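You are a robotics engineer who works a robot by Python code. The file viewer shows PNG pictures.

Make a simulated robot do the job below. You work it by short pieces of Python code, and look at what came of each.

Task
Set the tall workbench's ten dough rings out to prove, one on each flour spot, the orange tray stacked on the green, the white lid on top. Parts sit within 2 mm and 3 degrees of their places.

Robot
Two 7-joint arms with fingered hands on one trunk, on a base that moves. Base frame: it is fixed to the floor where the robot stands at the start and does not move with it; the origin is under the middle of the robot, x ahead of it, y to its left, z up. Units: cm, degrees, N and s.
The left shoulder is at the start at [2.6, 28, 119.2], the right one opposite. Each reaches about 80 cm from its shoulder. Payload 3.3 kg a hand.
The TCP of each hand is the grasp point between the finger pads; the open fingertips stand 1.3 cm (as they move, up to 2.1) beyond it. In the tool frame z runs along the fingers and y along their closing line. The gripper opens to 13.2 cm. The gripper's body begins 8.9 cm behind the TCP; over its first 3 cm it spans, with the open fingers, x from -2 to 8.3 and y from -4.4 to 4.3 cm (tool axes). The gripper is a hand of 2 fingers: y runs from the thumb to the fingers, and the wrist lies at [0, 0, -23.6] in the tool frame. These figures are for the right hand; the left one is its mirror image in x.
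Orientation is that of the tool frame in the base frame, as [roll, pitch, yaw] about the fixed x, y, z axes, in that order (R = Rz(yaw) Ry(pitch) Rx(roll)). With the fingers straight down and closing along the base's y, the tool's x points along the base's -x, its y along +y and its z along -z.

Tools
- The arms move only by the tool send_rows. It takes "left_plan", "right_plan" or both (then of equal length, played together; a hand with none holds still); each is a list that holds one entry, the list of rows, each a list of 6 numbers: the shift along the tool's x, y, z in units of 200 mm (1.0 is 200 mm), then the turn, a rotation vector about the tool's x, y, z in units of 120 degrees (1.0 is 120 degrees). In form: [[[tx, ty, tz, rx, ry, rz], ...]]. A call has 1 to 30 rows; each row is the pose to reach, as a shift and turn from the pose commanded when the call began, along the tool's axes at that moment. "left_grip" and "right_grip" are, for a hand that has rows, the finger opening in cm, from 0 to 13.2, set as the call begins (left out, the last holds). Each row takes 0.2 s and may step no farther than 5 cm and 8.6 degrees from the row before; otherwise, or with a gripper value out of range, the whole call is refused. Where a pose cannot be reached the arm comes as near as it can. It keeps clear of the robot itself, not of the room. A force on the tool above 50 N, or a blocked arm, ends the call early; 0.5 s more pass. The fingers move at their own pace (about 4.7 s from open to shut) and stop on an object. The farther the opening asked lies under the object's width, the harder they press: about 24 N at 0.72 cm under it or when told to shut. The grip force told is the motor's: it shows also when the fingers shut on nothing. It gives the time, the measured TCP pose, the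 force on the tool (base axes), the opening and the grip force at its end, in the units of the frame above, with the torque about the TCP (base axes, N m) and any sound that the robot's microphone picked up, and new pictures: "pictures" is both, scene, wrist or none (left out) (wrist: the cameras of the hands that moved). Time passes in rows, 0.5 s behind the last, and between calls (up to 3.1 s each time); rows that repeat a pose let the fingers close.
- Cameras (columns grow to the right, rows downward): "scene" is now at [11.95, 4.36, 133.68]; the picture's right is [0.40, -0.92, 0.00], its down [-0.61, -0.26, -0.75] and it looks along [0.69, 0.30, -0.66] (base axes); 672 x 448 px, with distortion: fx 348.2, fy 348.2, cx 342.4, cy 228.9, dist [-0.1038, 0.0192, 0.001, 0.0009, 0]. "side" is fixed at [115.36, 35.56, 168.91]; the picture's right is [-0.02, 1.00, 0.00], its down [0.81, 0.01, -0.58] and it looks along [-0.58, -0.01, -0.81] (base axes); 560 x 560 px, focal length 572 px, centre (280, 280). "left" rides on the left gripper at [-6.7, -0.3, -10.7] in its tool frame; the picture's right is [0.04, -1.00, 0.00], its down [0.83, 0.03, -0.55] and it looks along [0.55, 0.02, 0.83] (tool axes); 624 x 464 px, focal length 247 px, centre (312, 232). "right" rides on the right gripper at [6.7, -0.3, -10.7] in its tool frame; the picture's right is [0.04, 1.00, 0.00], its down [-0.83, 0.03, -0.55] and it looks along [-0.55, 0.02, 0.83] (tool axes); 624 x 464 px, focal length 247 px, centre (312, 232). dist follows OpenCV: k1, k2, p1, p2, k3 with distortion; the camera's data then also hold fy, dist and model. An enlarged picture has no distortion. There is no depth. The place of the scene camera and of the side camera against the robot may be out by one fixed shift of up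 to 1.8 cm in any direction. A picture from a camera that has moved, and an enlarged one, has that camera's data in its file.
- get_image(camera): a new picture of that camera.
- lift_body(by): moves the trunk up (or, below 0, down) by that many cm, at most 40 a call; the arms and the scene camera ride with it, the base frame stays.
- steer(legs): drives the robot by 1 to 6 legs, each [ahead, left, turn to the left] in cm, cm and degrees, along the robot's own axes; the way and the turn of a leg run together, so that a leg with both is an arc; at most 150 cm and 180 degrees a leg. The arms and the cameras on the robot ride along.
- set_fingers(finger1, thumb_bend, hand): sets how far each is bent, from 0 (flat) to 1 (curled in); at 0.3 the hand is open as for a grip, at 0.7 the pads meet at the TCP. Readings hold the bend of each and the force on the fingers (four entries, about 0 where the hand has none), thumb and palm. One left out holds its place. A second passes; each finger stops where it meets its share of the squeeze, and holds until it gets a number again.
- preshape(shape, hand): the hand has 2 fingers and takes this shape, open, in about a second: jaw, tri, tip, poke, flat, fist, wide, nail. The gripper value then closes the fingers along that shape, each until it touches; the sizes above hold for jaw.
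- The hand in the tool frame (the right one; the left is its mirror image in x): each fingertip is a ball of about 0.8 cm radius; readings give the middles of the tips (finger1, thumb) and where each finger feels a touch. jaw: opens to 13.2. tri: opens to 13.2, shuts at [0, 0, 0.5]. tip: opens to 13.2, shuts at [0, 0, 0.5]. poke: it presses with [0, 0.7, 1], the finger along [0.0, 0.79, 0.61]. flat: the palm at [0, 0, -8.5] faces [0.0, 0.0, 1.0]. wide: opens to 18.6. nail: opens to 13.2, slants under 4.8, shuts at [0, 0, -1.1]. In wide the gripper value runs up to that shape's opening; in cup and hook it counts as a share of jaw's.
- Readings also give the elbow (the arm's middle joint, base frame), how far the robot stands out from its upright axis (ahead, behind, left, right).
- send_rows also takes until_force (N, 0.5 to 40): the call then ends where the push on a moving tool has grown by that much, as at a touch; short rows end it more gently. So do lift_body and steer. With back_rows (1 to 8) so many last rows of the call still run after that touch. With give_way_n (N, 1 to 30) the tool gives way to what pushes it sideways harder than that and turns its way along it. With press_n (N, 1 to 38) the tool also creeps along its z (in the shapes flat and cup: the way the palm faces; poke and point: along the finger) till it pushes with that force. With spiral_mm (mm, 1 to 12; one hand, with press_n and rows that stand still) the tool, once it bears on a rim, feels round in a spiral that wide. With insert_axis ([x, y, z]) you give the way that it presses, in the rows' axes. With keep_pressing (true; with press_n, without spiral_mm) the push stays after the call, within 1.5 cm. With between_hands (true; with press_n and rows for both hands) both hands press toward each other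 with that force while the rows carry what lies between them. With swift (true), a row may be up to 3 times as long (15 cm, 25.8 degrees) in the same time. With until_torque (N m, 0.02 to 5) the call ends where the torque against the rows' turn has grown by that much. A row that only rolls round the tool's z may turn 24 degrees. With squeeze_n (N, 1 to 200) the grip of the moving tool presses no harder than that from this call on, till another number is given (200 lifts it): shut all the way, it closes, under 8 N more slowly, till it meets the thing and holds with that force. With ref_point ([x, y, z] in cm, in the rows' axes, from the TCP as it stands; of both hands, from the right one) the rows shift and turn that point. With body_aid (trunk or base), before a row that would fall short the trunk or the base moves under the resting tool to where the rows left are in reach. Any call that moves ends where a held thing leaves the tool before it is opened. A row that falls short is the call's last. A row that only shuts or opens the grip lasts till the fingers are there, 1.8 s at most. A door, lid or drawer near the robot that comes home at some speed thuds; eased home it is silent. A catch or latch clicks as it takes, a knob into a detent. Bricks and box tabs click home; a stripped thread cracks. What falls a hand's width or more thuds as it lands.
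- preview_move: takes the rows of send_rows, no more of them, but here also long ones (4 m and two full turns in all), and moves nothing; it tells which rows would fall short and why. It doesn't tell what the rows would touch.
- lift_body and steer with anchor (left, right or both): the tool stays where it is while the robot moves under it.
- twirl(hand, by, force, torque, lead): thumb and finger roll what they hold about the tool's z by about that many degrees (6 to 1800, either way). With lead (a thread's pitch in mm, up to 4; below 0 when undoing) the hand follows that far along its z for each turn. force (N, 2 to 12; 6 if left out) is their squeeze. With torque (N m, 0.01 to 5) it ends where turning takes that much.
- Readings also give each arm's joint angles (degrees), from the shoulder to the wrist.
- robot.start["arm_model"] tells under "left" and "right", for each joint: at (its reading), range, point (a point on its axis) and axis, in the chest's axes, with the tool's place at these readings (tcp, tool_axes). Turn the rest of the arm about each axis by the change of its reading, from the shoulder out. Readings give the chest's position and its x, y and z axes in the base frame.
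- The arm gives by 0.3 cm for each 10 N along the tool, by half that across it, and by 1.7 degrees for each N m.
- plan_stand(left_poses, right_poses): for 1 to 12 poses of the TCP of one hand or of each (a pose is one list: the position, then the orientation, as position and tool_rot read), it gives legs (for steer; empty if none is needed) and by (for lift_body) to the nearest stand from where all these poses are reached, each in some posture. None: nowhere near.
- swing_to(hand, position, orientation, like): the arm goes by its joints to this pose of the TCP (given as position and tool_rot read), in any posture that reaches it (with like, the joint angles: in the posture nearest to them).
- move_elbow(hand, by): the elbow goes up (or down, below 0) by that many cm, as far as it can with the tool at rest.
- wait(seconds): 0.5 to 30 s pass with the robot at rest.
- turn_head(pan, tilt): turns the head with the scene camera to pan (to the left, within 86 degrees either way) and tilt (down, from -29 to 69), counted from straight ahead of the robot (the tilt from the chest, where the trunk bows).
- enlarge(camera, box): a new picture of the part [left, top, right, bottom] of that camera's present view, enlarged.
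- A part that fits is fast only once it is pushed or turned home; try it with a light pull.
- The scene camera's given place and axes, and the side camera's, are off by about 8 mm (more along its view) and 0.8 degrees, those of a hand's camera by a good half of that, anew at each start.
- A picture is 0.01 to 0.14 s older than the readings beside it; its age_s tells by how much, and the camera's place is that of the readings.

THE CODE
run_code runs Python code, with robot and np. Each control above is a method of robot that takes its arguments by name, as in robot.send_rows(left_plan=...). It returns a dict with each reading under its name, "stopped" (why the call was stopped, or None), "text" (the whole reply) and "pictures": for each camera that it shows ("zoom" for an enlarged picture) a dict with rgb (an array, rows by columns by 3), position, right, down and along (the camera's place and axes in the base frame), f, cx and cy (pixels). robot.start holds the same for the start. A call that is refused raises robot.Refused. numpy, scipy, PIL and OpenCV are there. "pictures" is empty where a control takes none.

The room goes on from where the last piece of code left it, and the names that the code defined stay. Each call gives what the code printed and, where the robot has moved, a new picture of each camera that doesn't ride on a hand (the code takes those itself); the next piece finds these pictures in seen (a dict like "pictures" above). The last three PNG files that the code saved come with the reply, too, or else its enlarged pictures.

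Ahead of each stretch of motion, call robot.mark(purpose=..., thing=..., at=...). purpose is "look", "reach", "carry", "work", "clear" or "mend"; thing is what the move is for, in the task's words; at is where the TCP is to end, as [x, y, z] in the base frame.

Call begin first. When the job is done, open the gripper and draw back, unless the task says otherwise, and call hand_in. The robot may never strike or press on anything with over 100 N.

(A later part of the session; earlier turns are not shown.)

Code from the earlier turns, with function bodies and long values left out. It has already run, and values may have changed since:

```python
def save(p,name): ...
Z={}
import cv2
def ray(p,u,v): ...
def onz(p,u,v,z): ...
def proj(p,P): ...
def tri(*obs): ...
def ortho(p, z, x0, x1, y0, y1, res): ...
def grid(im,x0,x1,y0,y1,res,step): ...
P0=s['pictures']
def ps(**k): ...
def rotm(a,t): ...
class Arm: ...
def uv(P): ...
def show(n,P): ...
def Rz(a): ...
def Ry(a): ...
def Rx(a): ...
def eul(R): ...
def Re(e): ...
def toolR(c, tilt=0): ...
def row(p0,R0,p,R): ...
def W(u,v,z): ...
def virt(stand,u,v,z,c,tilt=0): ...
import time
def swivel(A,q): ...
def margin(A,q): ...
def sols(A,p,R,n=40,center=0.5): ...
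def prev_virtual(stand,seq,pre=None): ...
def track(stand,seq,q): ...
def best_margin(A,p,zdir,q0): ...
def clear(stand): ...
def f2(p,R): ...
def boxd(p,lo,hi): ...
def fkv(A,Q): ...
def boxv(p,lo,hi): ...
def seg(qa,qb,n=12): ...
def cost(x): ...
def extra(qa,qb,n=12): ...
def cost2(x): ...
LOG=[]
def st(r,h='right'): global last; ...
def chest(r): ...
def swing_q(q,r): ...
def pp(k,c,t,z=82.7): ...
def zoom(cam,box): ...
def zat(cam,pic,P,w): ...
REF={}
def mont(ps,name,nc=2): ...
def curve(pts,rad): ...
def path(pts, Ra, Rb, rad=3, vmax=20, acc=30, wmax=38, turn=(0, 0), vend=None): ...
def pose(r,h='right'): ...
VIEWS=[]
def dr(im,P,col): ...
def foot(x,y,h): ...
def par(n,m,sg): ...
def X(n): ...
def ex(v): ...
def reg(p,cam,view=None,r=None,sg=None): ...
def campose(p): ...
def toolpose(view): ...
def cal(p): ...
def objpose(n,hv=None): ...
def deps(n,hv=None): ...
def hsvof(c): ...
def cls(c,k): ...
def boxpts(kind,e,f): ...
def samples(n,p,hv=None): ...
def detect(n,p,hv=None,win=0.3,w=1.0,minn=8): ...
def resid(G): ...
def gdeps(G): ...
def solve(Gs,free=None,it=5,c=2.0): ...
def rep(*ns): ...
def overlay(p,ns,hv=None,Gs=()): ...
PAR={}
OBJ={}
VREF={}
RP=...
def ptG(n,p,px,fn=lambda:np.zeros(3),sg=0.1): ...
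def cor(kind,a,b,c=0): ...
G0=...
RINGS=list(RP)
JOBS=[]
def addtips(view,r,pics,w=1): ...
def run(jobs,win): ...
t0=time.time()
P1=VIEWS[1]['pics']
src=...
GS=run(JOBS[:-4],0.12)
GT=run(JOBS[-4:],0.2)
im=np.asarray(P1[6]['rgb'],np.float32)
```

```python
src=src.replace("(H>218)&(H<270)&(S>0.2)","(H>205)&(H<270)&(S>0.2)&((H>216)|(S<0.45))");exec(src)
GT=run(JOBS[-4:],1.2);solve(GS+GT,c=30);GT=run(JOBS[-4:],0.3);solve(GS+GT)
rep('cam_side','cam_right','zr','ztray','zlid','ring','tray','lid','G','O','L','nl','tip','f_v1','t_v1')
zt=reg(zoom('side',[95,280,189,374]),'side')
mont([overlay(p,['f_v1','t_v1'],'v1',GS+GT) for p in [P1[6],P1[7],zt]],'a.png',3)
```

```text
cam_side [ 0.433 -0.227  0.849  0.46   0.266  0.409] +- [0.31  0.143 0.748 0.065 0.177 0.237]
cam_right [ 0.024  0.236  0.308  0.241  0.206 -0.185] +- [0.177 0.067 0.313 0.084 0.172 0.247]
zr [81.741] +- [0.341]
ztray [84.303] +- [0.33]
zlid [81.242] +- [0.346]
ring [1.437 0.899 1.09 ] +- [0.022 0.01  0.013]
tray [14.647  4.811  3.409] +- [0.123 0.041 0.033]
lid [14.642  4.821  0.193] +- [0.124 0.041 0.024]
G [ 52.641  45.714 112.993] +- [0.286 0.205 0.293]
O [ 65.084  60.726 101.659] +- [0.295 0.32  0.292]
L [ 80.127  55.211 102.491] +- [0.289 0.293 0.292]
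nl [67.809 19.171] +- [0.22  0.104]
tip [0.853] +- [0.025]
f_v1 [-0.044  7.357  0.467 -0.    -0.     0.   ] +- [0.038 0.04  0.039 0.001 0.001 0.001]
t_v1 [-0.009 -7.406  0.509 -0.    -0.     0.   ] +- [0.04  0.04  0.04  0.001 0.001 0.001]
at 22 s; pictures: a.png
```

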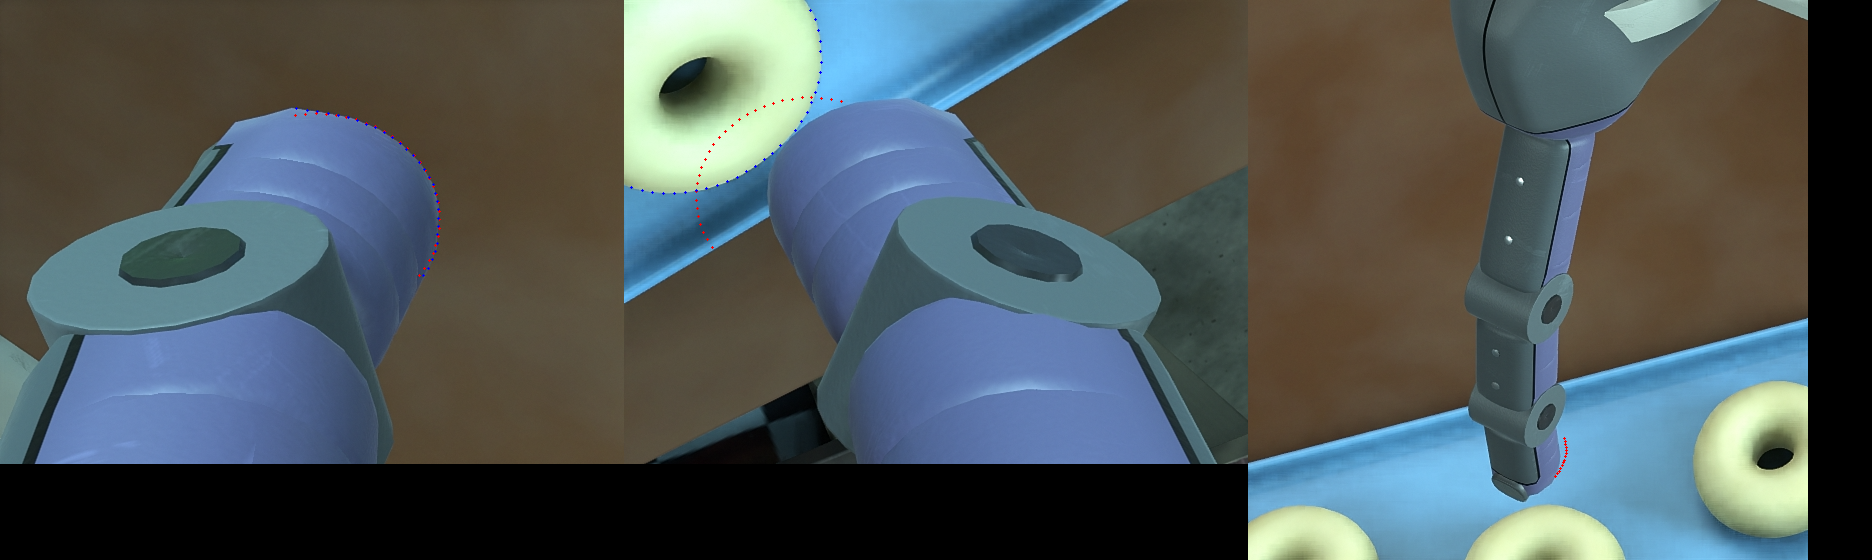

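```python
def manual(n,p,hv,pts,sg=0.03):
    q=np.array(pts,float)+0.5;d=np.c_[(q-[p['cx'],p['cy']])/p['f'],np.ones(len(q))]
    return dict(n=n,p=p,hv=hv,uv=q,d=d/np.linalg.norm(d,axis=1)[:,None],meta=None,sg=np.full(len(q),sg),w=1,type='edge')
GT=[G for G in GT if G['n']=='t_v1']+[manual('f_v1',P1[7],'v1',[(143,190),(150,160),(172,132),(205,111),(245,100),(146,215),(153,245)])]
JOBS=JOBS[:-4]
solve(GS+GT,c=50);solve(GS+GT)
rep('cam_side','cam_right','zr','ztray','zlid','ring','tray','lid','G','O','L','nl','tip','f_v1','t_v1')
def trayortho(n,p,z,x0,x1,y0,y1,res=0.02,hv=None):
    t,R=objpose(n,hv);xs=np.arange(x0,x1,res)+res/2;ys=np.arange(y1,y0,-res)-res/2;Xg,Yg=np.meshgrid(xs,ys)
    q=proj(cal(p),np.c_[Xg.ravel(),Yg.ravel(),np.full(Xg.size,z)]@R.T+t)-0.5
    return cv2.remap(np.asarray(p['rgb']).astype(np.uint8),q[:,0].reshape(Xg.shape).astype(np.float32),q[:,1].reshape(Xg.shape).astype(np.float32),cv2.INTER_LINEAR),Xg,Yg
def spot(n,p,x,z):
    im,Xg,Yg=trayortho(n,p,z,x-2.7,x+2.7,-2.7,2.7)
    if (im.sum(2)==0)[np.hypot(Xg-x,Yg)<2.3].any():return None
    S=hsvof(im.astype(np.float32))[...,1];rr=np.hypot(Xg-x,Yg);th=(np.median(S[rr<1])+np.median(S[(rr>2.4)&(rr<2.7)]))/2
    m=cv2.morphologyEx((S<th).astype(np.uint8),cv2.MORPH_OPEN,np.ones((5,5)));k,l=cv2.connectedComponents(m);m=l==l[l.shape[0]//2,l.shape[1]//2]
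    return np.array([Xg[m].mean(),Yg[m].mean(),np.sqrt(m.sum()*0.02**2/np.pi)])
for n,ks in(('G',['gR','gM','gL','s3gL','s3gR']),('O',['oR','oM','oL','s3oL','s3oR'])):
    for i in range(5):
        print(n,i,[(k,x) for k in ks for x in [spot(n,REF[k],(i-2)*5.5,-3.1)] if x is not None])
```

```text
cam_side [ 0.27  -0.246  1.493  0.458  0.304  0.461] +- [0.218 0.139 0.641 0.065 0.13  0.167]
cam_right [-0.259  0.191  0.824  0.241  0.167 -0.129] +- [0.047 0.039 0.073 0.084 0.128 0.166]
zr [81.31] +- [0.223]
ztray [83.87] +- [0.205]
zlid [80.81] +- [0.231]
ring [1.435 0.899 1.089] +- [0.022 0.01  0.013]
tray [14.633  4.806  3.406] +- [0.123 0.041 0.033]
lid [14.629  4.817  0.193] +- [0.124 0.041 0.024]
G [ 52.327  45.605 112.928] +- [0.192 0.194 0.207]
O [ 64.774  60.589 101.594] +- [0.172 0.309 0.206]
L [ 79.796  55.063 102.426] +- [0.166 0.268 0.206]
nl [67.45  19.071] +- [0.066 0.08 ]
tip [0.834] +- [0.02]
f_v1 [-0.046  7.388  0.448 -0.    -0.    -0.   ] +- [0.037 0.04  0.039 0.001 0.001 0.001]
t_v1 [-0.011 -7.41   0.506  0.    -0.    -0.   ] +- [0.037 0.04  0.039 0.001 0.001 0.001]
G 0 [('gR', array([-10.99,   0.05,   2.04])), ('s3gR', array([-11.01,  -0.09,   2.04]))]
G 1 [('gR', array([-5.49,  0.05,  2.02])), ('gM', array([-5.49,  0.05,  2.02])), ('s3gR', array([-5.51, -0.1 ,  2.02]))]
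G 2 [('gM', array([0.03, 0.05, 2.03])), ('s3gL', array([ 0.03, -0.11,  2.02])), ('s3gR', array([ 0.02, -0.09,  2.02]))]
G 3 [('gM', array([5.55, 0.09, 2.02])), ('gL', array([5.55, 0.1 , 2.02])), ('s3gL', array([ 5.54, -0.07,  2.01]))]
G 4 [('gL', array([11.11,  0.09,  2.  ])), ('s3gL', array([11.08, -0.07,  2.  ]))]
O 0 [('oR', array([-10.95,   0.03,   2.01])), ('s3oR', array([-10.93,  -0.28,   1.98]))]
O 1 [('oR', array([-5.44,  0.08,  2.  ])), ('oM', array([-5.44,  0.08,  2.01])), ('s3oL', array([-5.4 , -0.2 ,  1.98])), ('s3oR', array([-5.41, -0.22,  1.98]))]
O 2 [('oM', array([0.02, 0.03, 2.02])), ('s3oL', array([ 0.06, -0.24,  2.  ])), ('s3oR', array([ 0.06, -0.25,  2.  ]))]
O 3 [('oM', array([5.6 , 0.09, 2.02])), ('oL', array([5.61, 0.09, 2.01])), ('s3oL', array([ 5.67, -0.13,  2.03]))]
O 4 [('oL', array([11.09,  0.05,  2.01])), ('s3oL', array([11.09, -0.13,  2.07]))]
at 22 s; pictures: none, as the robot has not moved
```

```python
par('floor',3.19,0.03)
pb=cal(Z['b']);p1=cal(P1[0]);ps_=cal(REF['sb'])
for z in (80.9,81.1,81.3,81.5):
    print(z,[onz(pb,*px,z)[:2] for px in [(385,31),(68,109)]],[onz(p1,*px,z)[:2] for px in [(247,148),(370,269)]],[onz(ps_,*px,z)[:2] for px in [(25,360),(636,400)]])
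zb=81.2
E=[((90,103),(370,30)),((391,40),(491,420)),((480,442),(135,549)),((110,533),(66,122))]
BL=[]
cen=np.mean([X(k) for k in RINGS],0)
for a_,b_ in E:
    A_,B_=onz(pb,*a_,zb)[:2],onz(pb,*b_,zb)[:2];d=(B_-A_)/np.linalg.norm(B_-A_);n=np.array([-d[1],d[0]]);n*=np.sign((cen-A_)@n);BL.append((A_,n));print(np.degrees(np.arctan2(n[1],n[0])))
def room(k,c,left,op=5.9):
    d=np.array([np.cos(np.radians(c)),np.sin(np.radians(c))]);out=[]
    tips=[X(k)+sg*(op/2+0.8)*d for sg in(1,-1)]
    return min((t-A_)@n for t in tips for A_,n in BL)-0.3-0.9,min([np.linalg.norm(t-X(j)) for t in tips for j in left if j!=k]+[9])-2.34-0.9
for k in RINGS:
    print(k,X(k),uv(np.r_[X(k),0])[:2],'rim',np.array([(X(k)-A_)@n for A_,n in BL]),{c:np.round(room(k,c,RINGS),1).tolist() for c in(-15,-25,-35,-45,-70)})
```

```text
80.9 [array([62.27, 21.59]), array([68.43,  0.92])] [array([62.35, 21.5 ]), array([68.9 ,  1.03])] [array([62.45, 21.74]), array([69.01,  1.18])]
81.1 [array([62.38, 21.62]), array([68.54,  1.  ])] [array([62.42, 21.53]), array([68.92,  1.22])] [array([62.25, 21.68]), array([68.79,  1.2 ])]
81.3 [array([62.5 , 21.65]), array([68.64,  1.08])] [array([62.48, 21.56]), array([68.93,  1.41])] [array([62.06, 21.61]), array([68.56,  1.21])]
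81.5 [array([62.62, 21.69]), array([68.75,  1.16])] [array([62.55, 21.58]), array([68.95,  1.6 ])] [array([61.86, 21.55]), array([68.34,  1.23])]
17.587286397574903
-72.64261757612384
-162.6841409012533
107.36528910785279
nl [67.45 19.07] [69.97  4.14] rim [ 4.38  4.18 24.66 17.76] {-15: [0.0, 0.7], -25: [0.4, 1.3], -35: [0.0, 0.8], -45: [-0.3, 0.4], -70: [-0.8, 0.5]}
nm [71.46 13.  ] [72.59 -2.65] rim [ 6.38 11.17 22.63 10.78] {-15: [2.0, 1.6], -25: [2.4, 1.3], -35: [2.9, 0.8], -45: [3.4, 0.4], -70: [5.0, 0.4]}
nr [71.51  6.07] [71.15 -9.43] rim [ 4.33 17.8  24.65  4.15] {-15: [-0.0, 0.8], -25: [0.4, 1.5], -35: [-0.0, 2.1], -45: [-0.4, 1.8], -70: [-0.8, 0.4]}
l2 [73.93 20.78] [76.67  4.42] rim [11.07  4.48 17.97 17.46] {-15: [1.3, 0.7], -25: [0.8, 1.3], -35: [0.3, 1.9], -45: [-0.0, 2.6], -70: [-0.5, 2.4]}
r2 [77.92  8.09] [77.84 -8.83] rim [11.04 17.78 17.94  4.16] {-15: [1.0, 0.8], -25: [0.4, 1.3], -35: [-0.0, 1.1], -45: [-0.4, 1.2], -70: [-0.8, 2.1]}
l3 [80.23 23.07] [83.31  5.31] rim [17.77  4.18 11.27 17.77] {-15: [1.0, 0.8], -25: [0.4, 1.2], -35: [0.0, 1.0], -45: [-0.3, 1.0], -70: [-0.8, 1.7]}
r3 [84.32 10.11] [84.53 -8.24] rim [17.76 17.77 11.22  4.17] {-15: [1.0, 0.8], -25: [0.4, 1.5], -35: [0.0, 2.1], -45: [-0.3, 2.7], -70: [-0.8, 2.0]}
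fl [86.64 25.08] [90.    5.89] rim [24.49  4.17  4.56 17.77] {-15: [0.2, 0.8], -25: [0.4, 1.4], -35: [0.0, 2.1], -45: [-0.3, 2.3], -70: [-0.8, 0.9]}
fm [86.17 17.8 ] [87.98 -1.12] rim [21.84 10.98  7.17 10.97] {-15: [2.8, 1.2], -25: [3.2, 0.7], -35: [3.7, 0.3], -45: [4.2, 0.1], -70: [5.8, 0.7]}
fr [90.94 12.52] [91.51 -7.3 ] rim [24.8  17.45  4.18  4.5 ] {-15: [-0.2, 1.2], -25: [0.2, 0.7], -35: [0.3, 0.3], -45: [-0.0, 0.1], -70: [-0.4, 0.7]}
at 22 s; pictures: none, as the robot has not moved
```

```python
def go(pts,Rb,grip=None,rad=3,hold=0,check=True,from_pose=None,kw={},**pk):
    p0,R0=from_pose or pose(last)
    P=path([p0]+list(pts),R0,Rb,rad=rad,**pk);P+=[P[-1]]*hold
    rows=[row(p0,R0,*a) for a in P];assert len(rows)<=30,len(rows)
    if check:
        t=robot.preview_move(right_plan=[rows])['text'];assert t.startswith('every row'),t
    a=dict(right_plan=[rows],**kw)
    if grip is not None:a['right_grip']=grip
    r=robot.send_rows(**a);st(r);print('   rows',len(rows),'err',np.array(r['right_position'])-P[-1][0],'tips',r['right_fingertips'],'ff',r['right_finger forces']);return r
def mark(pu,th,at):robot.mark(purpose=pu,thing=th,at=[round(float(x),2) for x in at])
def newview(tag):
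    n='v%d'%len(VIEWS);full=reg(robot.get_image(camera='right')['pictures']['right'],'right',n,last)
    v=dict(r=LOG[-1],tag=tag,pics=[full],name=n);VIEWS.append(v);return v
def wz(v,P,w):
    p=reg(zat('right',cal(v['pics'][0]),P,w),'right',v['name'],last);v['pics'].append(p);return p
SIDE=reg(dict(P0['side']),'side')
def sz(P,w=94):return reg(zat('side',cal(SIDE),P,w),'side')
mark('reach','dough ring',np.r_[X('nl'),82.6])
r=go([np.r_[X('nl'),86.0]],toolR(-26),grip=5.9,vmax=4.5,acc=10)
v=newview('hover nl');t,R=toolpose(v['name'])
a1=wz(v,objpose('nl')[0],200);a2=wz(v,t+R@r['right_fingertips'][0],104);a3=wz(v,t+R@r['right_fingertips'][1],104);a4=sz(t)
mont([v['pics'][0],a1,a4,a2,a3],'a.png',3)
```

```text
t 25.5 stopped None | [67.61, 18.99, 86.0] [179.8, -0.2, 64.1] F [0.2, 0.3, 0.7] gap 5.88 gf 0.0 q [122.7, 50.2, 92.2, 124.1, 57.2, 1.6, -142.8] chest [10.62, 13.52, 119.29]
   rows 14 err [ 0.16 -0.08  0.  ] tips [[0.03, 3.76, 0.59], [-0.01, -3.83, 0.53]] ff [0.0, 0.1, 0.1, 0.0, 0.0, 0.0]
at 26 s; pictures: scene, side, a.png
```

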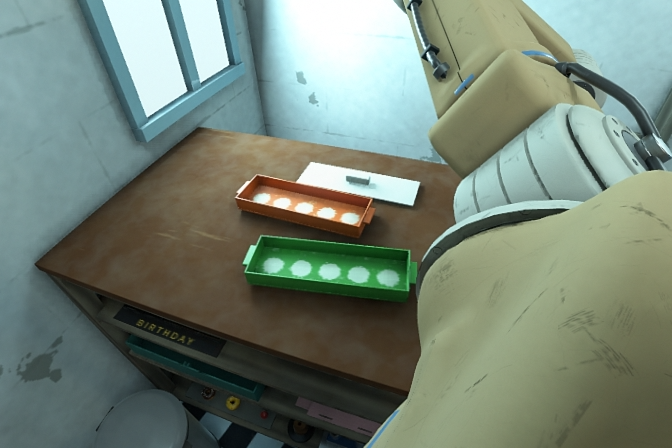

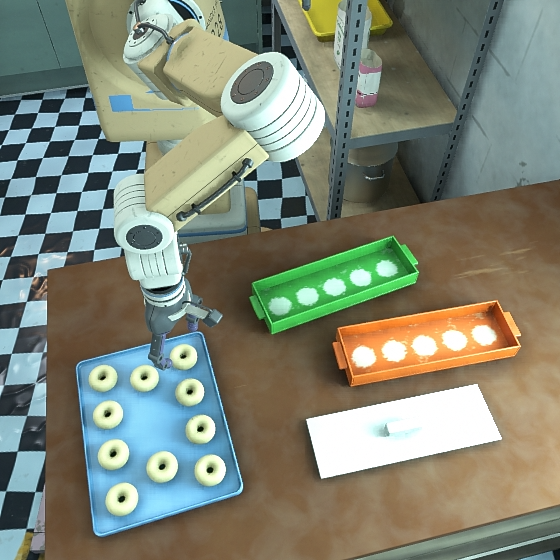

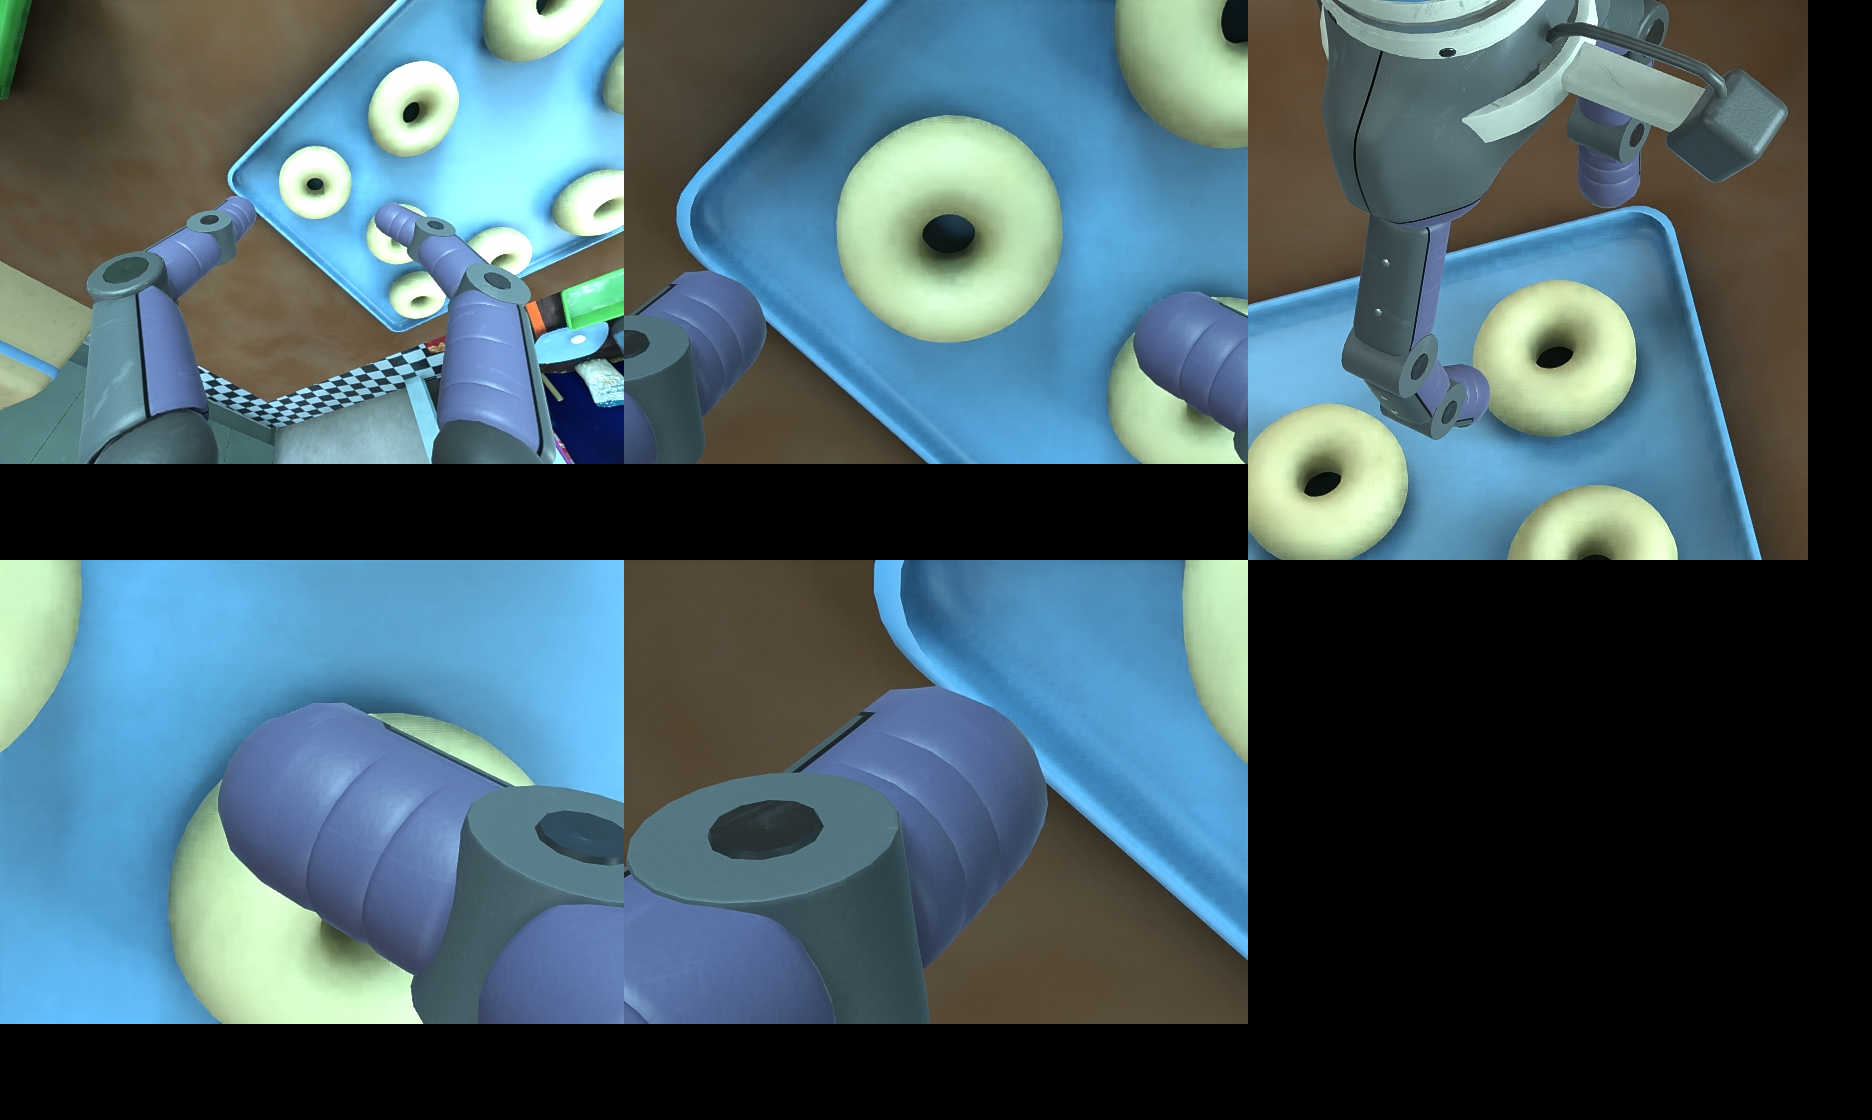

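```python
def addview(v,objs,win=0.4,tips=False,extra=[]):
    global GS
    jobs=[(n,p,v['name'],1) for p in v['pics']+extra for n in objs]
    Gn=run(jobs,win);solve(GS+GT+Gn,c=5,it=3);Gn=run(jobs,0.12);GS=GS+Gn;solve(GS+GT,it=3);return Gn
wz(v,objpose('l2')[0],200)
Gn=addview(v,RINGS+['G'])
addtips('v2',v['r'],[a2,a3,a4]);jt=JOBS[-6:];JOBS=JOBS[:-6]
G2=run(jt,0.3);GT+=G2;solve(GS+GT)
rep('cam_side','cam_right','v1','v2','zr','ztray','zlid','ring','tray','G','O','nl','tip','f_v1','t_v1','f_v2','t_v2')
print([(G['n'],G['p']['cam'][:2],len(G['uv']),np.round(np.median(resid(G)),3),np.round(np.std(resid(G)),3)) for G in GT+Gn])
mont([overlay(p,['f_v2','t_v2'],'v2',GT) for p in [a2,a3,a4]],'a.png',3)
t,R=toolpose('v2');f0=cal(v['pics'][0])
for nm,o in dict(f_dist=((cal(a2),585,277),(cal(a4),202,411)),f_mid=((f0,498,281),(cal(a4),172,365)),t_dist=((cal(a3),142,270),(cal(a4),388,135))).items():
    P,e=tri(*o);print(nm,R.T@(P-t),e)
```

```text
cam_side [ 0.309 -0.103  1.951  0.503  0.202  0.325] +- [0.187 0.127 0.334 0.062 0.119 0.152]
cam_right [-0.316  0.169  0.88   0.323  0.252 -0.217] +- [0.035 0.03  0.052 0.069 0.115 0.152]
v1 [ 0.11  -0.068  0.001 -0.116 -0.01   0.076] +- [0.036 0.036 0.033 0.06  0.057 0.058]
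v2 [-0.106  0.062 -0.011  0.051 -0.039 -0.069] +- [0.036 0.036 0.039 0.062 0.062 0.058]
zr [81.38] +- [0.077]
ztray [83.932] +- [0.075]
zlid [80.888] +- [0.086]
ring [1.419 0.899 1.096] +- [0.013 0.01  0.011]
tray [14.55   4.78   3.389] +- [0.058 0.019 0.021]
G [ 52.424  45.4   113.105] +- [0.121 0.113 0.189]
O [ 64.764  60.333 101.767] +- [0.146 0.159 0.187]
nl [67.53  19.061] +- [0.043 0.045]
tip [0.843] +- [0.015]
f_v1 [-0.025  7.348  0.484  0.    -0.    -0.   ] +- [0.032 0.033 0.036 0.001 0.001 0.001]
t_v1 [ 0.003 -7.423  0.507  0.    -0.    -0.   ] +- [0.032 0.032 0.036 0.001 0.001 0.001]
f_v2 [-0.013  3.811  0.562 -0.     0.     0.   ] +- [0.028 0.027 0.034 0.001 0.001 0.001]
t_v2 [ 0.    -3.828  0.52  -0.    -0.    -0.   ] +- [0.027 0.027 0.035 0.001 0.001 0.001]
[('t_v1', 'ri', 29, np.float64(0.0), np.float64(0.011)), ('f_v1', 'ri', 7, np.float64(0.005), np.float64(0.012)), ('f_v2', 'ri', 20, np.float64(-0.003), np.float64(0.008)), ('f_v2', 'si', 13, np.float64(-0.0), np.float64(0.006)), ('t_v2', 'ri', 22, np.float64(0.001), np.float64(0.016)), ('t_v2', 'si', 27, np.float64(-0.004), np.float64(0.016)), ('nl', 'ri', 67, np.float64(0.006), np.float64(0.025)), ('nm', 'ri', 29, np.float64(0.002), np.float64(0.022)), ('nr', 'ri', 55, np.float64(-0.022), np.float64(0.133)), ('l2', 'ri', 68, np.float64(-0.0), np.float64(0.02)), ('r2', 'ri', 23, np.float64(-0.028), np.float64(0.086)), ('l3', 'ri', 24, np.float64(-0.001), np.float64(0.03)), ('r3', 'ri', 28, np.float64(-0.015), np.float64(0.108)), ('nl', 'ri', 52, np.float64(0.004), np.float64(0.018)), ('nm', 'ri', 12, np.float64(-0.013), np.float64(0.026)), ('l2', 'ri', 16, np.float64(-0.005), np.float64(0.022)), ('nl', 'ri', 12, np.float64(-0.007), np.float64(0.009)), ('nm', 'ri', 14, np.float64(-0.017), np.float64(0.02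)), ('nl', 'ri', 9, np.float64(-0.0), np.float64(0.017)), ('nl', 'ri', 8, np.float64(-0.003), np.float64(0.022)), ('l2', 'ri', 56, np.float64(-0.004), np.float64(0.016))]
f_dist [ 0.85  4.98 -1.28] [0.01, 0.01]
f_mid [ 0.93  5.49 -4.64] [0.02, 0.02]
t_dist [ 0.86 -4.38 -1.56] [0.01, 0.01]
at 26 s; pictures: a.png
```

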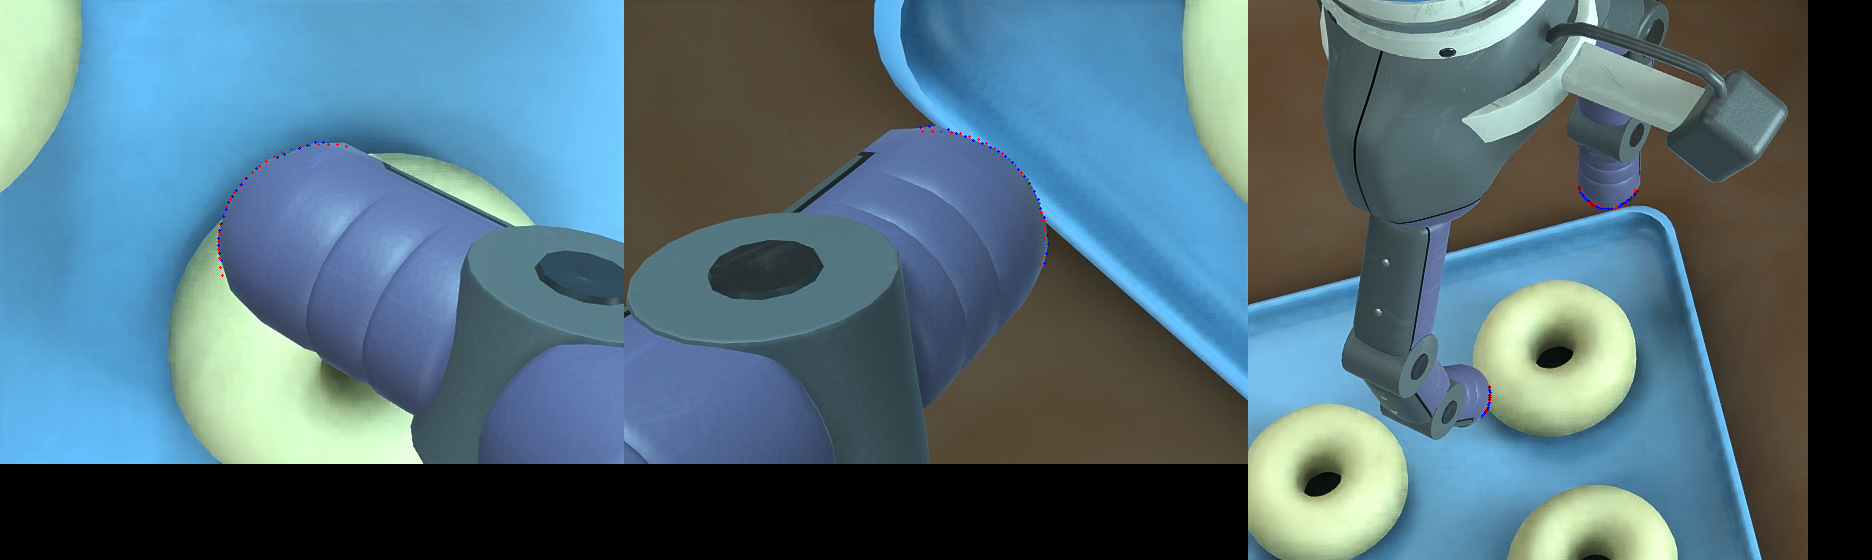

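```python
src=src.replace("[.05]*3+[.08]*3","[.12]*3+[.2]*3");exec(src)
for n in('v1','v2'):PAR[n]['s'][:]=[.12]*3+[.2]*3
PAR['v0']['s'][:]=[.3,.3,.12,.2,.2,.4]
solve(GS+GT);rep('cam_side','cam_right','v0','v1','v2','zr','ztray','ring','tray','nl')
GP=np.array([0.0,-0.03,0.56])   # middle between the fingertip centres, tool frame
def bias(view):
    t,R=toolpose(view);return t-VREF[view][0],R@VREF[view][1].T
def cmd(view,p,R):
    b,E=bias(view);return np.array(p)-b,E.T@R
Rg=toolR(-26);pg=objpose('nl')[0]+[0,0,0.1]-Rg@GP
pc_,Rc_=cmd('v2',pg,Rg);print(pg,pc_)
mark('reach','dough ring',pc_)
r=go([pc_],Rc_,vmax=8,acc=14)
v=newview('at nl');t,R=toolpose(v['name']);X(v['name'])[:]=X('v2')
a1=wz(v,objpose('nl')[0],220);a4=sz(t)
Gn=addview(v,RINGS);t,R=toolpose(v['name']);print('ring in tool',R.T@(objpose('nl')[0]-t));rep(v['name'])
mont([v['pics'][0],a1,a4],'a.png',3)
```

```text
cam_side [ 0.34  -0.145  1.826  0.476  0.19   0.343] +- [0.22  0.148 0.409 0.063 0.131 0.17 ]
cam_right [-0.313  0.173  0.867  0.335  0.232 -0.202] +- [0.043 0.037 0.055 0.124 0.151 0.157]
v0 [ 0.053  0.016  0.04   0.2    0.083 -0.029] +- [0.088 0.093 0.072 0.139 0.121 0.131]
v1 [ 0.124 -0.072  0.004 -0.169  0.007  0.079] +- [0.082 0.082 0.071 0.121 0.116 0.129]
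v2 [-0.103  0.049 -0.02   0.059 -0.075 -0.068] +- [0.081 0.081 0.077 0.124 0.122 0.129]
zr [81.354] +- [0.108]
ztray [83.917] +- [0.104]
ring [1.423 0.899 1.105] +- [0.015 0.01  0.012]
tray [14.567  4.785  3.394] +- [0.07  0.023 0.023]
nl [67.534 19.044] +- [0.085 0.086]
[67.56 19.03 82.01] [67.66 18.98 82.03]
t 27.0 stopped None | [67.56, 19.02, 82.14] [-179.7, 0.1, 63.9] F [0.1, 0.0, -0.1] gap 5.88 gf 0.1 q [119.7, 55.0, 102.1, 120.5, 51.5, -2.9, -141.0] chest [10.63, 13.51, 119.29]
   rows 6 err [-0.1   0.04  0.11] tips [[0.03, 3.76, 0.59], [-0.01, -3.83, 0.53]] ff [0.0, 0.1, 0.0, 0.0, 0.0, 0.0]
ring in tool [0.08 0.04 0.83]
v3 [-0.065 -0.022  0.028  0.04  -0.137 -0.012] +- [0.067 0.068 0.07  0.115 0.119 0.112]
at 27 s; pictures: scene, side, a.png
```

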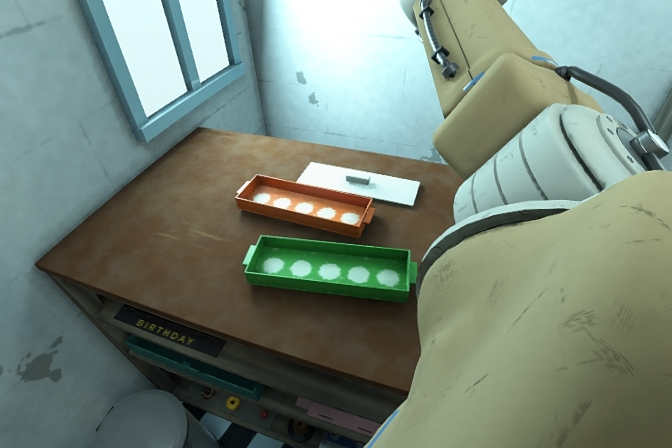

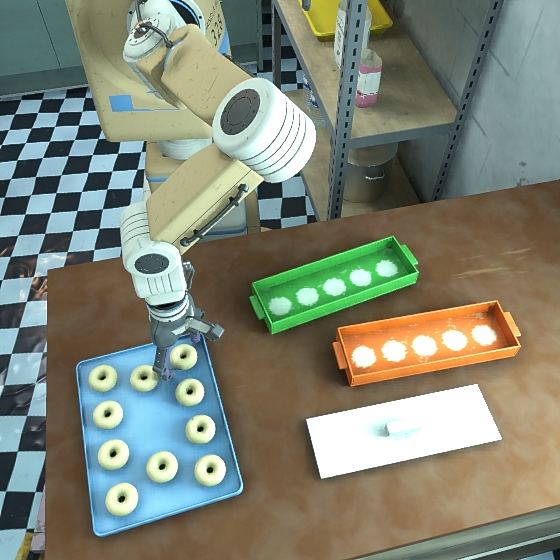

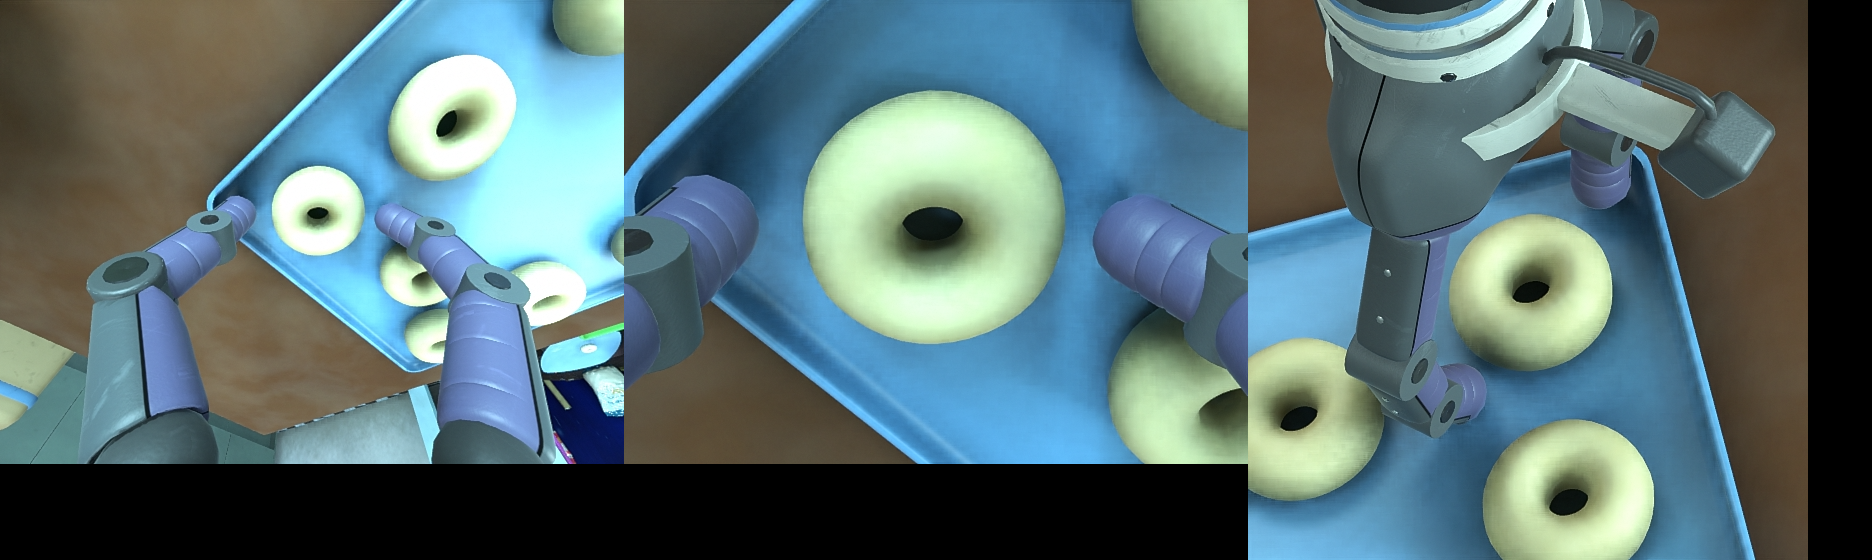

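```python
def grip(g,sq=None,d=(0,0,0),n=1):
    a=dict(right_plan=[[list(np.r_[np.array(d,float)/20,0,0,0])]*n],right_grip=g)
    if sq:a['squeeze_n']=sq
    r=robot.send_rows(**a);st(r);print('   tips',r['right_fingertips'],'ff',r['right_finger forces'],'bend',r['right_bend']);return r
r=grip(3.7,4,d=(0,0,0.1),n=4);print(r['text'])
v=newview('closed nl');X(v['name'])[:]=X('v3');t,R=toolpose(v['name'])
a1=wz(v,objpose('nl')[0],280);a4=sz(t)
mont([v['pics'][0],a1,a4],'a.png',3)
```

```text
t 28.3 stopped None | [67.61, 18.98, 82.09] [-179.8, 0.1, 63.9] F [0.4, 0.7, -0.1] gap 4.18 gf 3.8 q [119.7, 55.1, 102.2, 120.3, 51.4, -3.0, -140.9] chest [10.63, 13.52, 119.29]
   tips [[0.07, 2.88, 0.5], [-0.01, -2.86, 0.39]] ff [2.9, 0.1, 0.0, 0.0, 2.8, 0.1] bend [0.58, 0.57]
clock: 28.3
left_position: [0.71, 39.11, 111.26]
left_tool_rot: [180.0, -0.2, -84.4]
left_ft_force: [-0.3, -0.3, -1.0]
left_mean force: [-0.17, -0.07, 0.08]
left_moment: [-0.01, 0.04, 0.0]
left_finger_gap: 13.2
left_gripper_force: 0.1
left_shape: jaw
left_bend: [0.3, 0.3]
left_finger forces: [0.0, 0.1, 0.0, 0.0, 0.0, 0.0]
left_fingertips: [[-0.05, 7.36, 0.5], [0.01, -7.56, 0.49]]
left_joint angles: [145.1, 6.9, -98.8, 108.7, -67.1, 49.3, -71.9]
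left_elbow: [-20.05, 30.24, 142.35]
right_position: [67.61, 18.98, 82.09]
right_tool_rot: [-179.8, 0.1, 63.9]
right_ft_force: [0.4, 0.7, -0.1]
right_mean force: [0.29, 0.22, -0.01]
right_moment: [0.0, 0.01, -0.04]
right_finger_gap: 4.18
right_gripper_force: 3.8
right_shape: jaw
right_bend: [0.58, 0.57]
right_finger forces: [2.9, 0.1, 0.0, 0.0, 2.8, 0.1]
right_fingertips: [[0.07, 2.88, 0.5], [-0.01, -2.86, 0.39]]
right_touch: [[0.07, 2.19, 0.46], [-0.07, -2.29, 0.42]]
right_joint angles: [119.7, 55.1, 102.2, 120.3, 51.4, -3.0, -140.9]
right_elbow: [62.16, 33.2, 125.47]
right joints allow a turn about the tool's z of: [320.0, -30.0]
trunk travel left (down, up): [-47.3, 28.7]
robot x, y, heading: [10.76, 13.11, 95.7]
stands out: [36.4, 29.9, 34.4, 63.5]
chest position: [10.63, 13.52, 119.29]
chest axes: [[-0.0981, 0.9948, -0.0284], [-0.9952, -0.0981, 0.0023], [-0.0005, 0.0285, 0.9996]]
head pan, tilt: [-64.9, 43.9]
at 28 s; pictures: scene, side, a.png
```

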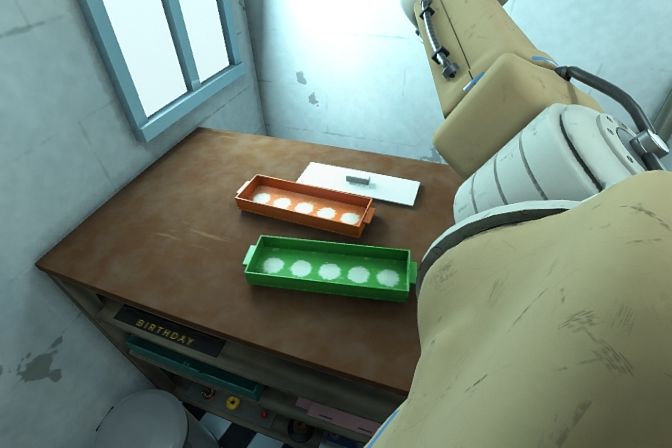

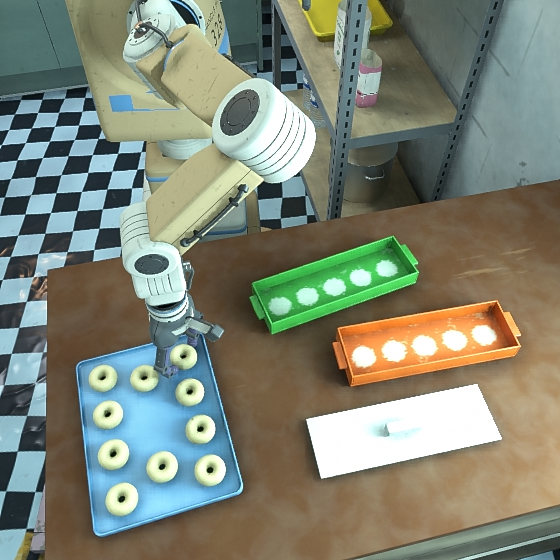

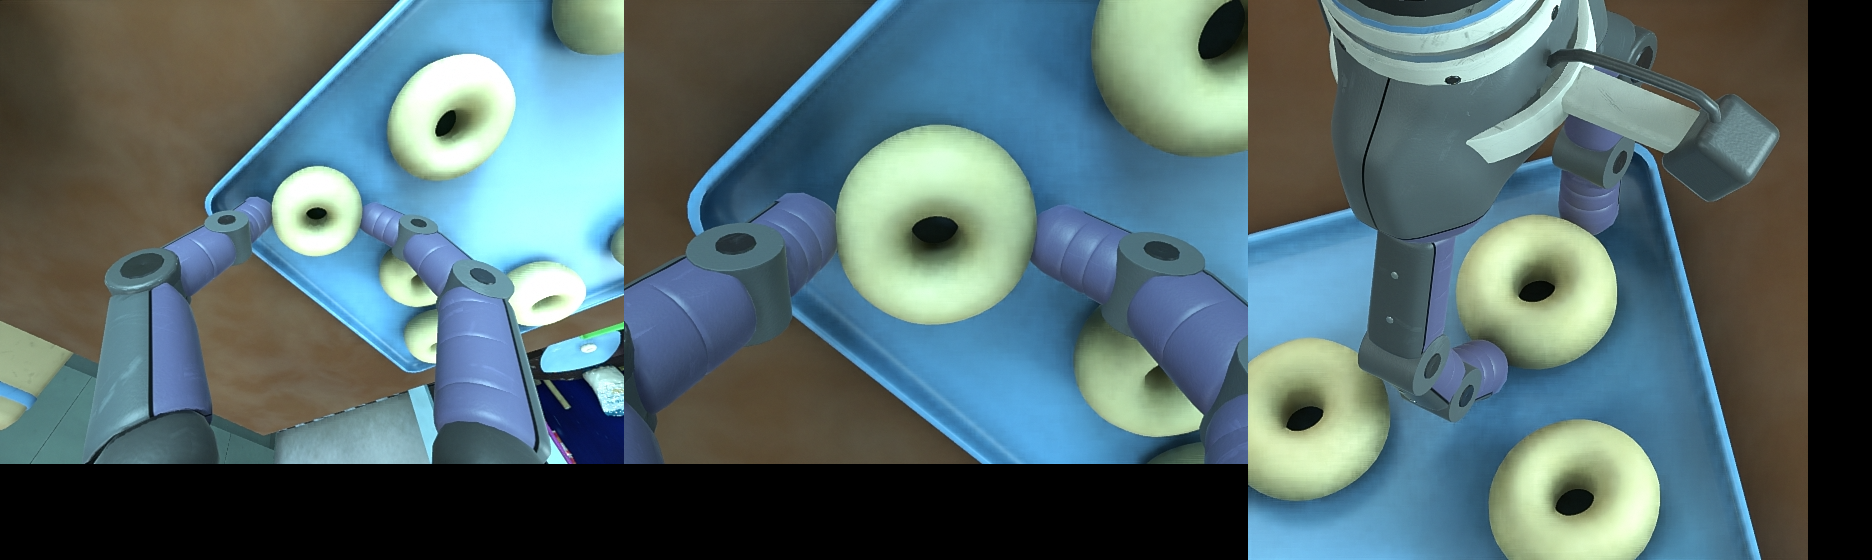

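```python
Gn=addview(v,RINGS[1:]);t,R=toolpose(v['name']);f0=cal(v['pics'][0])
for nm,o in dict(f_dist=((cal(a1),537,251),(cal(a4),217,397)),f_mid=((f0,482,275),(cal(a4),184,361)),t_dist=((cal(a1),111,243),(cal(a4),372,161)),t_mid=((f0,142,265),(cal(a4),397,44))).items():
    P,e=tri(*o);print(nm,R.T@(P-t),e)
o,d=ray(cal(VIEWS[2]['pics'][0]),126,270);t2,R2=toolpose('v2');o=R2.T@(o-t2);d=R2.T@d;print('t_mid open',o+d*(0.93-o[0])/d[0])
```

```text
f_dist [ 0.75  4.29 -0.86] [0.02, 0.02]
f_mid [ 0.85  5.03 -4.25] [0.07, 0.07]
t_dist [ 0.73 -3.87 -1.13] [0.03, 0.03]
t_mid [ 0.16 -6.38 -3.35] [0.16, 0.16]
t_mid open [ 0.93 -5.74 -4.7 ]
at 28 s; pictures: none, as the robot has not moved
```

```python
def fingers(gap):
    a=(gap-4.18)/(5.88-4.18)
    F=np.array([[2.88,0.5],[4.25,-1.15],[5.0,-4.45]])*(1-a)+a*np.array([[3.76,.59],[4.98,-1.28],[5.49,-4.64]])
    Tm=np.array([[-2.86,.39],[-3.78,-1.5],[-5.3,-4.55]])*(1-a)+a*np.array([[-3.83,.53],[-4.38,-1.56],[-5.74,-4.7]])
    ax=[];cyl=[]
    for K in(F,Tm):
        for i in(0,1):ax+=[np.r_[0,K[i]+(K[i+1]-K[i])*t] for t in np.linspace(0,1,8)]
        cyl+=[np.r_[x,K[1]+0.78*np.array([np.cos(t),np.sin(t)])] for x in(-.8,.8) for t in np.linspace(0,2*np.pi,24)]
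    return np.array(ax),np.array(cyl)
IL,IW,DEP,SP=14.32,4.53,3.17,5.495
def walld(P):
    h=np.minimum(IL-np.abs(P[:,0]),IW-np.abs(P[:,1]));up=np.maximum(P[:,2]-DEP,0)
    return np.where(up>0,np.hypot(np.maximum(h,0),up),h)
def clearance(i,phi,tilt,gap=4.9,hg=0.35,nb=(),xo=0,roll=0):
    # tray frame: x along +v, y toward the robot; normal (away from the robot) has heading -90
    R=toolR(-90+phi,tilt)@Rx(roll);ax,cyl=fingers(gap);c=np.array([(i-2)*SP,0,0.99+hg])+toolR(-90+phi)[:,0]*xo
    A=(ax-[0,0,.45])@R.T+c;C=(cyl-[0,0,.45])@R.T+c
    dn=9
    for j in nb:
        rr=np.hypot(A[:,0]-(j-2)*SP,A[:,1]);dn=min(dn,(np.hypot(np.maximum(rr-2.32,0),np.maximum(A[:,2]-2,0))).min()-0.8)
    return walld(A).min()-0.8,walld(C).min(),dn
print('middle spots: capsule, knuckle, neighbour')
for tilt in(0,20):
    for phi in(-40,-45,-48,-51,-55):print(tilt,phi,np.round(clearance(2,phi,tilt,nb=(1,3)),2))
print('end +v')
for tilt in(-20,-10,0,10,20):
    print(tilt,[(phi,np.round(clearance(4,phi,tilt)[:2],2).tolist()) for phi in(-30,-33,-36,-39,-42,-45)])
print('end +v gripped')
for tilt in(0,10,20):
    print(tilt,[(phi,np.round(clearance(4,phi,tilt,gap=4.18)[:2],2).tolist()) for phi in(-30,-33,-36,-39,-42,-45)])
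print('end -v, finger to the end')
for tilt in(-20,-10,0,10,20):
    print(tilt,[(phi,np.round(clearance(0,phi,tilt)[:2],2).tolist()) for phi in(-24,-27,-30,-33,-36,-39,-42)])
print('end -v, finger to the end, gripped')
for tilt in(-10,0,10,20):
    print(tilt,[(phi,np.round(clearance(0,phi,tilt,gap=4.18)[:2],2).tolist()) for phi in(-24,-27,-30,-33,-36,-39,-42)])
for roll in(-8,-4,4,8):print('roll',roll,np.round(clearance(0,-34,0,roll=roll,hg=0.3),2),np.round(clearance(0,-34,0,roll=roll,hg=0.3,gap=4.18),2),np.round(clearance(4,-36,0,roll=roll),2))
```

```text
middle spots: capsule, knuckle, neighbour
0 -40 [ 0.21 -0.07  1.09]
0 -45 [0.48 0.19 0.77]
0 -48 [0.65 0.36 0.57]
0 -51 [0.83 0.55 0.37]
0 -55 [1.09 0.81 0.11]
20 -40 [ 0.07 -0.09  0.81]
20 -45 [0.24 0.1  0.46]
20 -48 [0.36 0.22 0.25]
20 -51 [0.49 0.35 0.06]
20 -55 [ 0.66  0.55 -0.2 ]
end +v
-20 [(-30, [-0.58, -0.76]), (-33, [-0.51, -0.68]), (-36, [-0.42, -0.68]), (-39, [-0.53, -0.83]), (-42, [-0.67, -0.97]), (-45, [-0.77, -1.1])]
-10 [(-30, [-0.39, -0.63]), (-33, [-0.3, -0.53]), (-36, [-0.19, -0.42]), (-39, [-0.26, -0.56]), (-42, [-0.41, -0.71]), (-45, [-0.54, -0.86])]
0 [(-30, [-0.22, -0.49]), (-33, [-0.1, -0.38]), (-36, [0.02, -0.26]), (-39, [0.0, -0.28]), (-42, [-0.15, -0.44]), (-45, [-0.3, -0.59])]
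10 [(-30, [-0.07, -0.34]), (-33, [0.06, -0.22]), (-36, [0.21, -0.08]), (-39, [0.26, -0.05]), (-42, [0.09, -0.22]), (-45, [-0.07, -0.38])]
20 [(-30, [-0.17, -0.36]), (-33, [-0.12, -0.3]), (-36, [-0.05, -0.22]), (-39, [0.04, -0.13]), (-42, [0.14, -0.02]), (-45, [0.16, -0.12])]
end +v gripped
0 [(-30, [-0.01, -0.23]), (-33, [0.11, -0.12]), (-36, [0.23, -0.01]), (-39, [0.16, -0.12]), (-42, [0.01, -0.27]), (-45, [-0.13, -0.41])]
10 [(-30, [0.16, -0.08]), (-33, [0.28, 0.03]), (-36, [0.37, 0.16]), (-39, [0.42, 0.11]), (-42, [0.26, -0.05]), (-45, [0.1, -0.2])]
20 [(-30, [-0.02, -0.14]), (-33, [0.04, -0.08]), (-36, [0.11, -0.01]), (-39, [0.2, 0.08]), (-42, [0.29, 0.17]), (-45, [0.33, 0.02])]
end -v, finger to the end
-20 [(-24, [-0.67, -0.89]), (-27, [-0.62, -0.83]), (-30, [-0.58, -0.76]), (-33, [-0.51, -0.68]), (-36, [-0.42, -0.58]), (-39, [-0.31, -0.47]), (-42, [-0.19, -0.41])]
-10 [(-24, [-0.55, -0.78]), (-27, [-0.46, -0.72]), (-30, [-0.39, -0.63]), (-33, [-0.3, -0.53]), (-36, [-0.19, -0.42]), (-39, [-0.12, -0.43]), (-42, [-0.31, -0.62])]
0 [(-24, [-0.44, -0.67]), (-27, [-0.33, -0.59]), (-30, [-0.22, -0.49]), (-33, [-0.1, -0.38]), (-36, [-0.15, -0.46]), (-39, [-0.34, -0.65]), (-42, [-0.52, -0.84])]
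10 [(-24, [-0.32, -0.55]), (-27, [-0.2, -0.45]), (-30, [-0.07, -0.34]), (-33, [-0.24, -0.49]), (-36, [-0.4, -0.69]), (-39, [-0.56, -0.88]), (-42, [-0.73, -1.05])]
20 [(-24, [-0.26, -0.46]), (-27, [-0.22, -0.42]), (-30, [-0.39, -0.54]), (-33, [-0.55, -0.74]), (-36, [-0.63, -0.92]), (-39, [-0.78, -1.09]), (-42, [-0.94, -1.26])]
end -v, finger to the end, gripped
-10 [(-24, [-0.35, -0.5]), (-27, [-0.27, -0.44]), (-30, [-0.19, -0.36]), (-33, [-0.09, -0.27]), (-36, [0.02, -0.17]), (-39, [0.07, -0.24]), (-42, [-0.11, -0.42])]
0 [(-24, [-0.2, -0.39]), (-27, [-0.11, -0.31]), (-30, [-0.01, -0.23]), (-33, [0.11, -0.12]), (-36, [0.01, -0.27]), (-39, [-0.16, -0.46]), (-42, [-0.32, -0.63])]
10 [(-24, [-0.07, -0.27]), (-27, [0.04, -0.18]), (-30, [0.07, -0.13]), (-33, [-0.11, -0.32]), (-36, [-0.28, -0.5]), (-39, [-0.43, -0.67]), (-42, [-0.54, -0.84])]
20 [(-24, [-0.12, -0.22]), (-27, [-0.07, -0.19]), (-30, [-0.25, -0.37]), (-33, [-0.42, -0.55]), (-36, [-0.57, -0.72]), (-39, [-0.68, -0.88]), (-42, [-0.72, -1.04])]
roll -8 [-0.16 -0.1   9.  ] [0.01 0.04 9.  ] [-0.17 -0.29  9.  ]
roll -4 [ 0.06 -0.24  9.  ] [ 0.22 -0.07  9.  ] [-0.   -0.22  9.  ]
roll 4 [-0.24 -0.43  9.  ] [-0.03 -0.2   9.  ] [-0.14 -0.34  9.  ]
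roll 8 [-0.46 -0.49  9.  ] [-0.23 -0.24  9.  ] [-0.36 -0.4   9.  ]
at 28 s; pictures: none, as the robot has not moved
```

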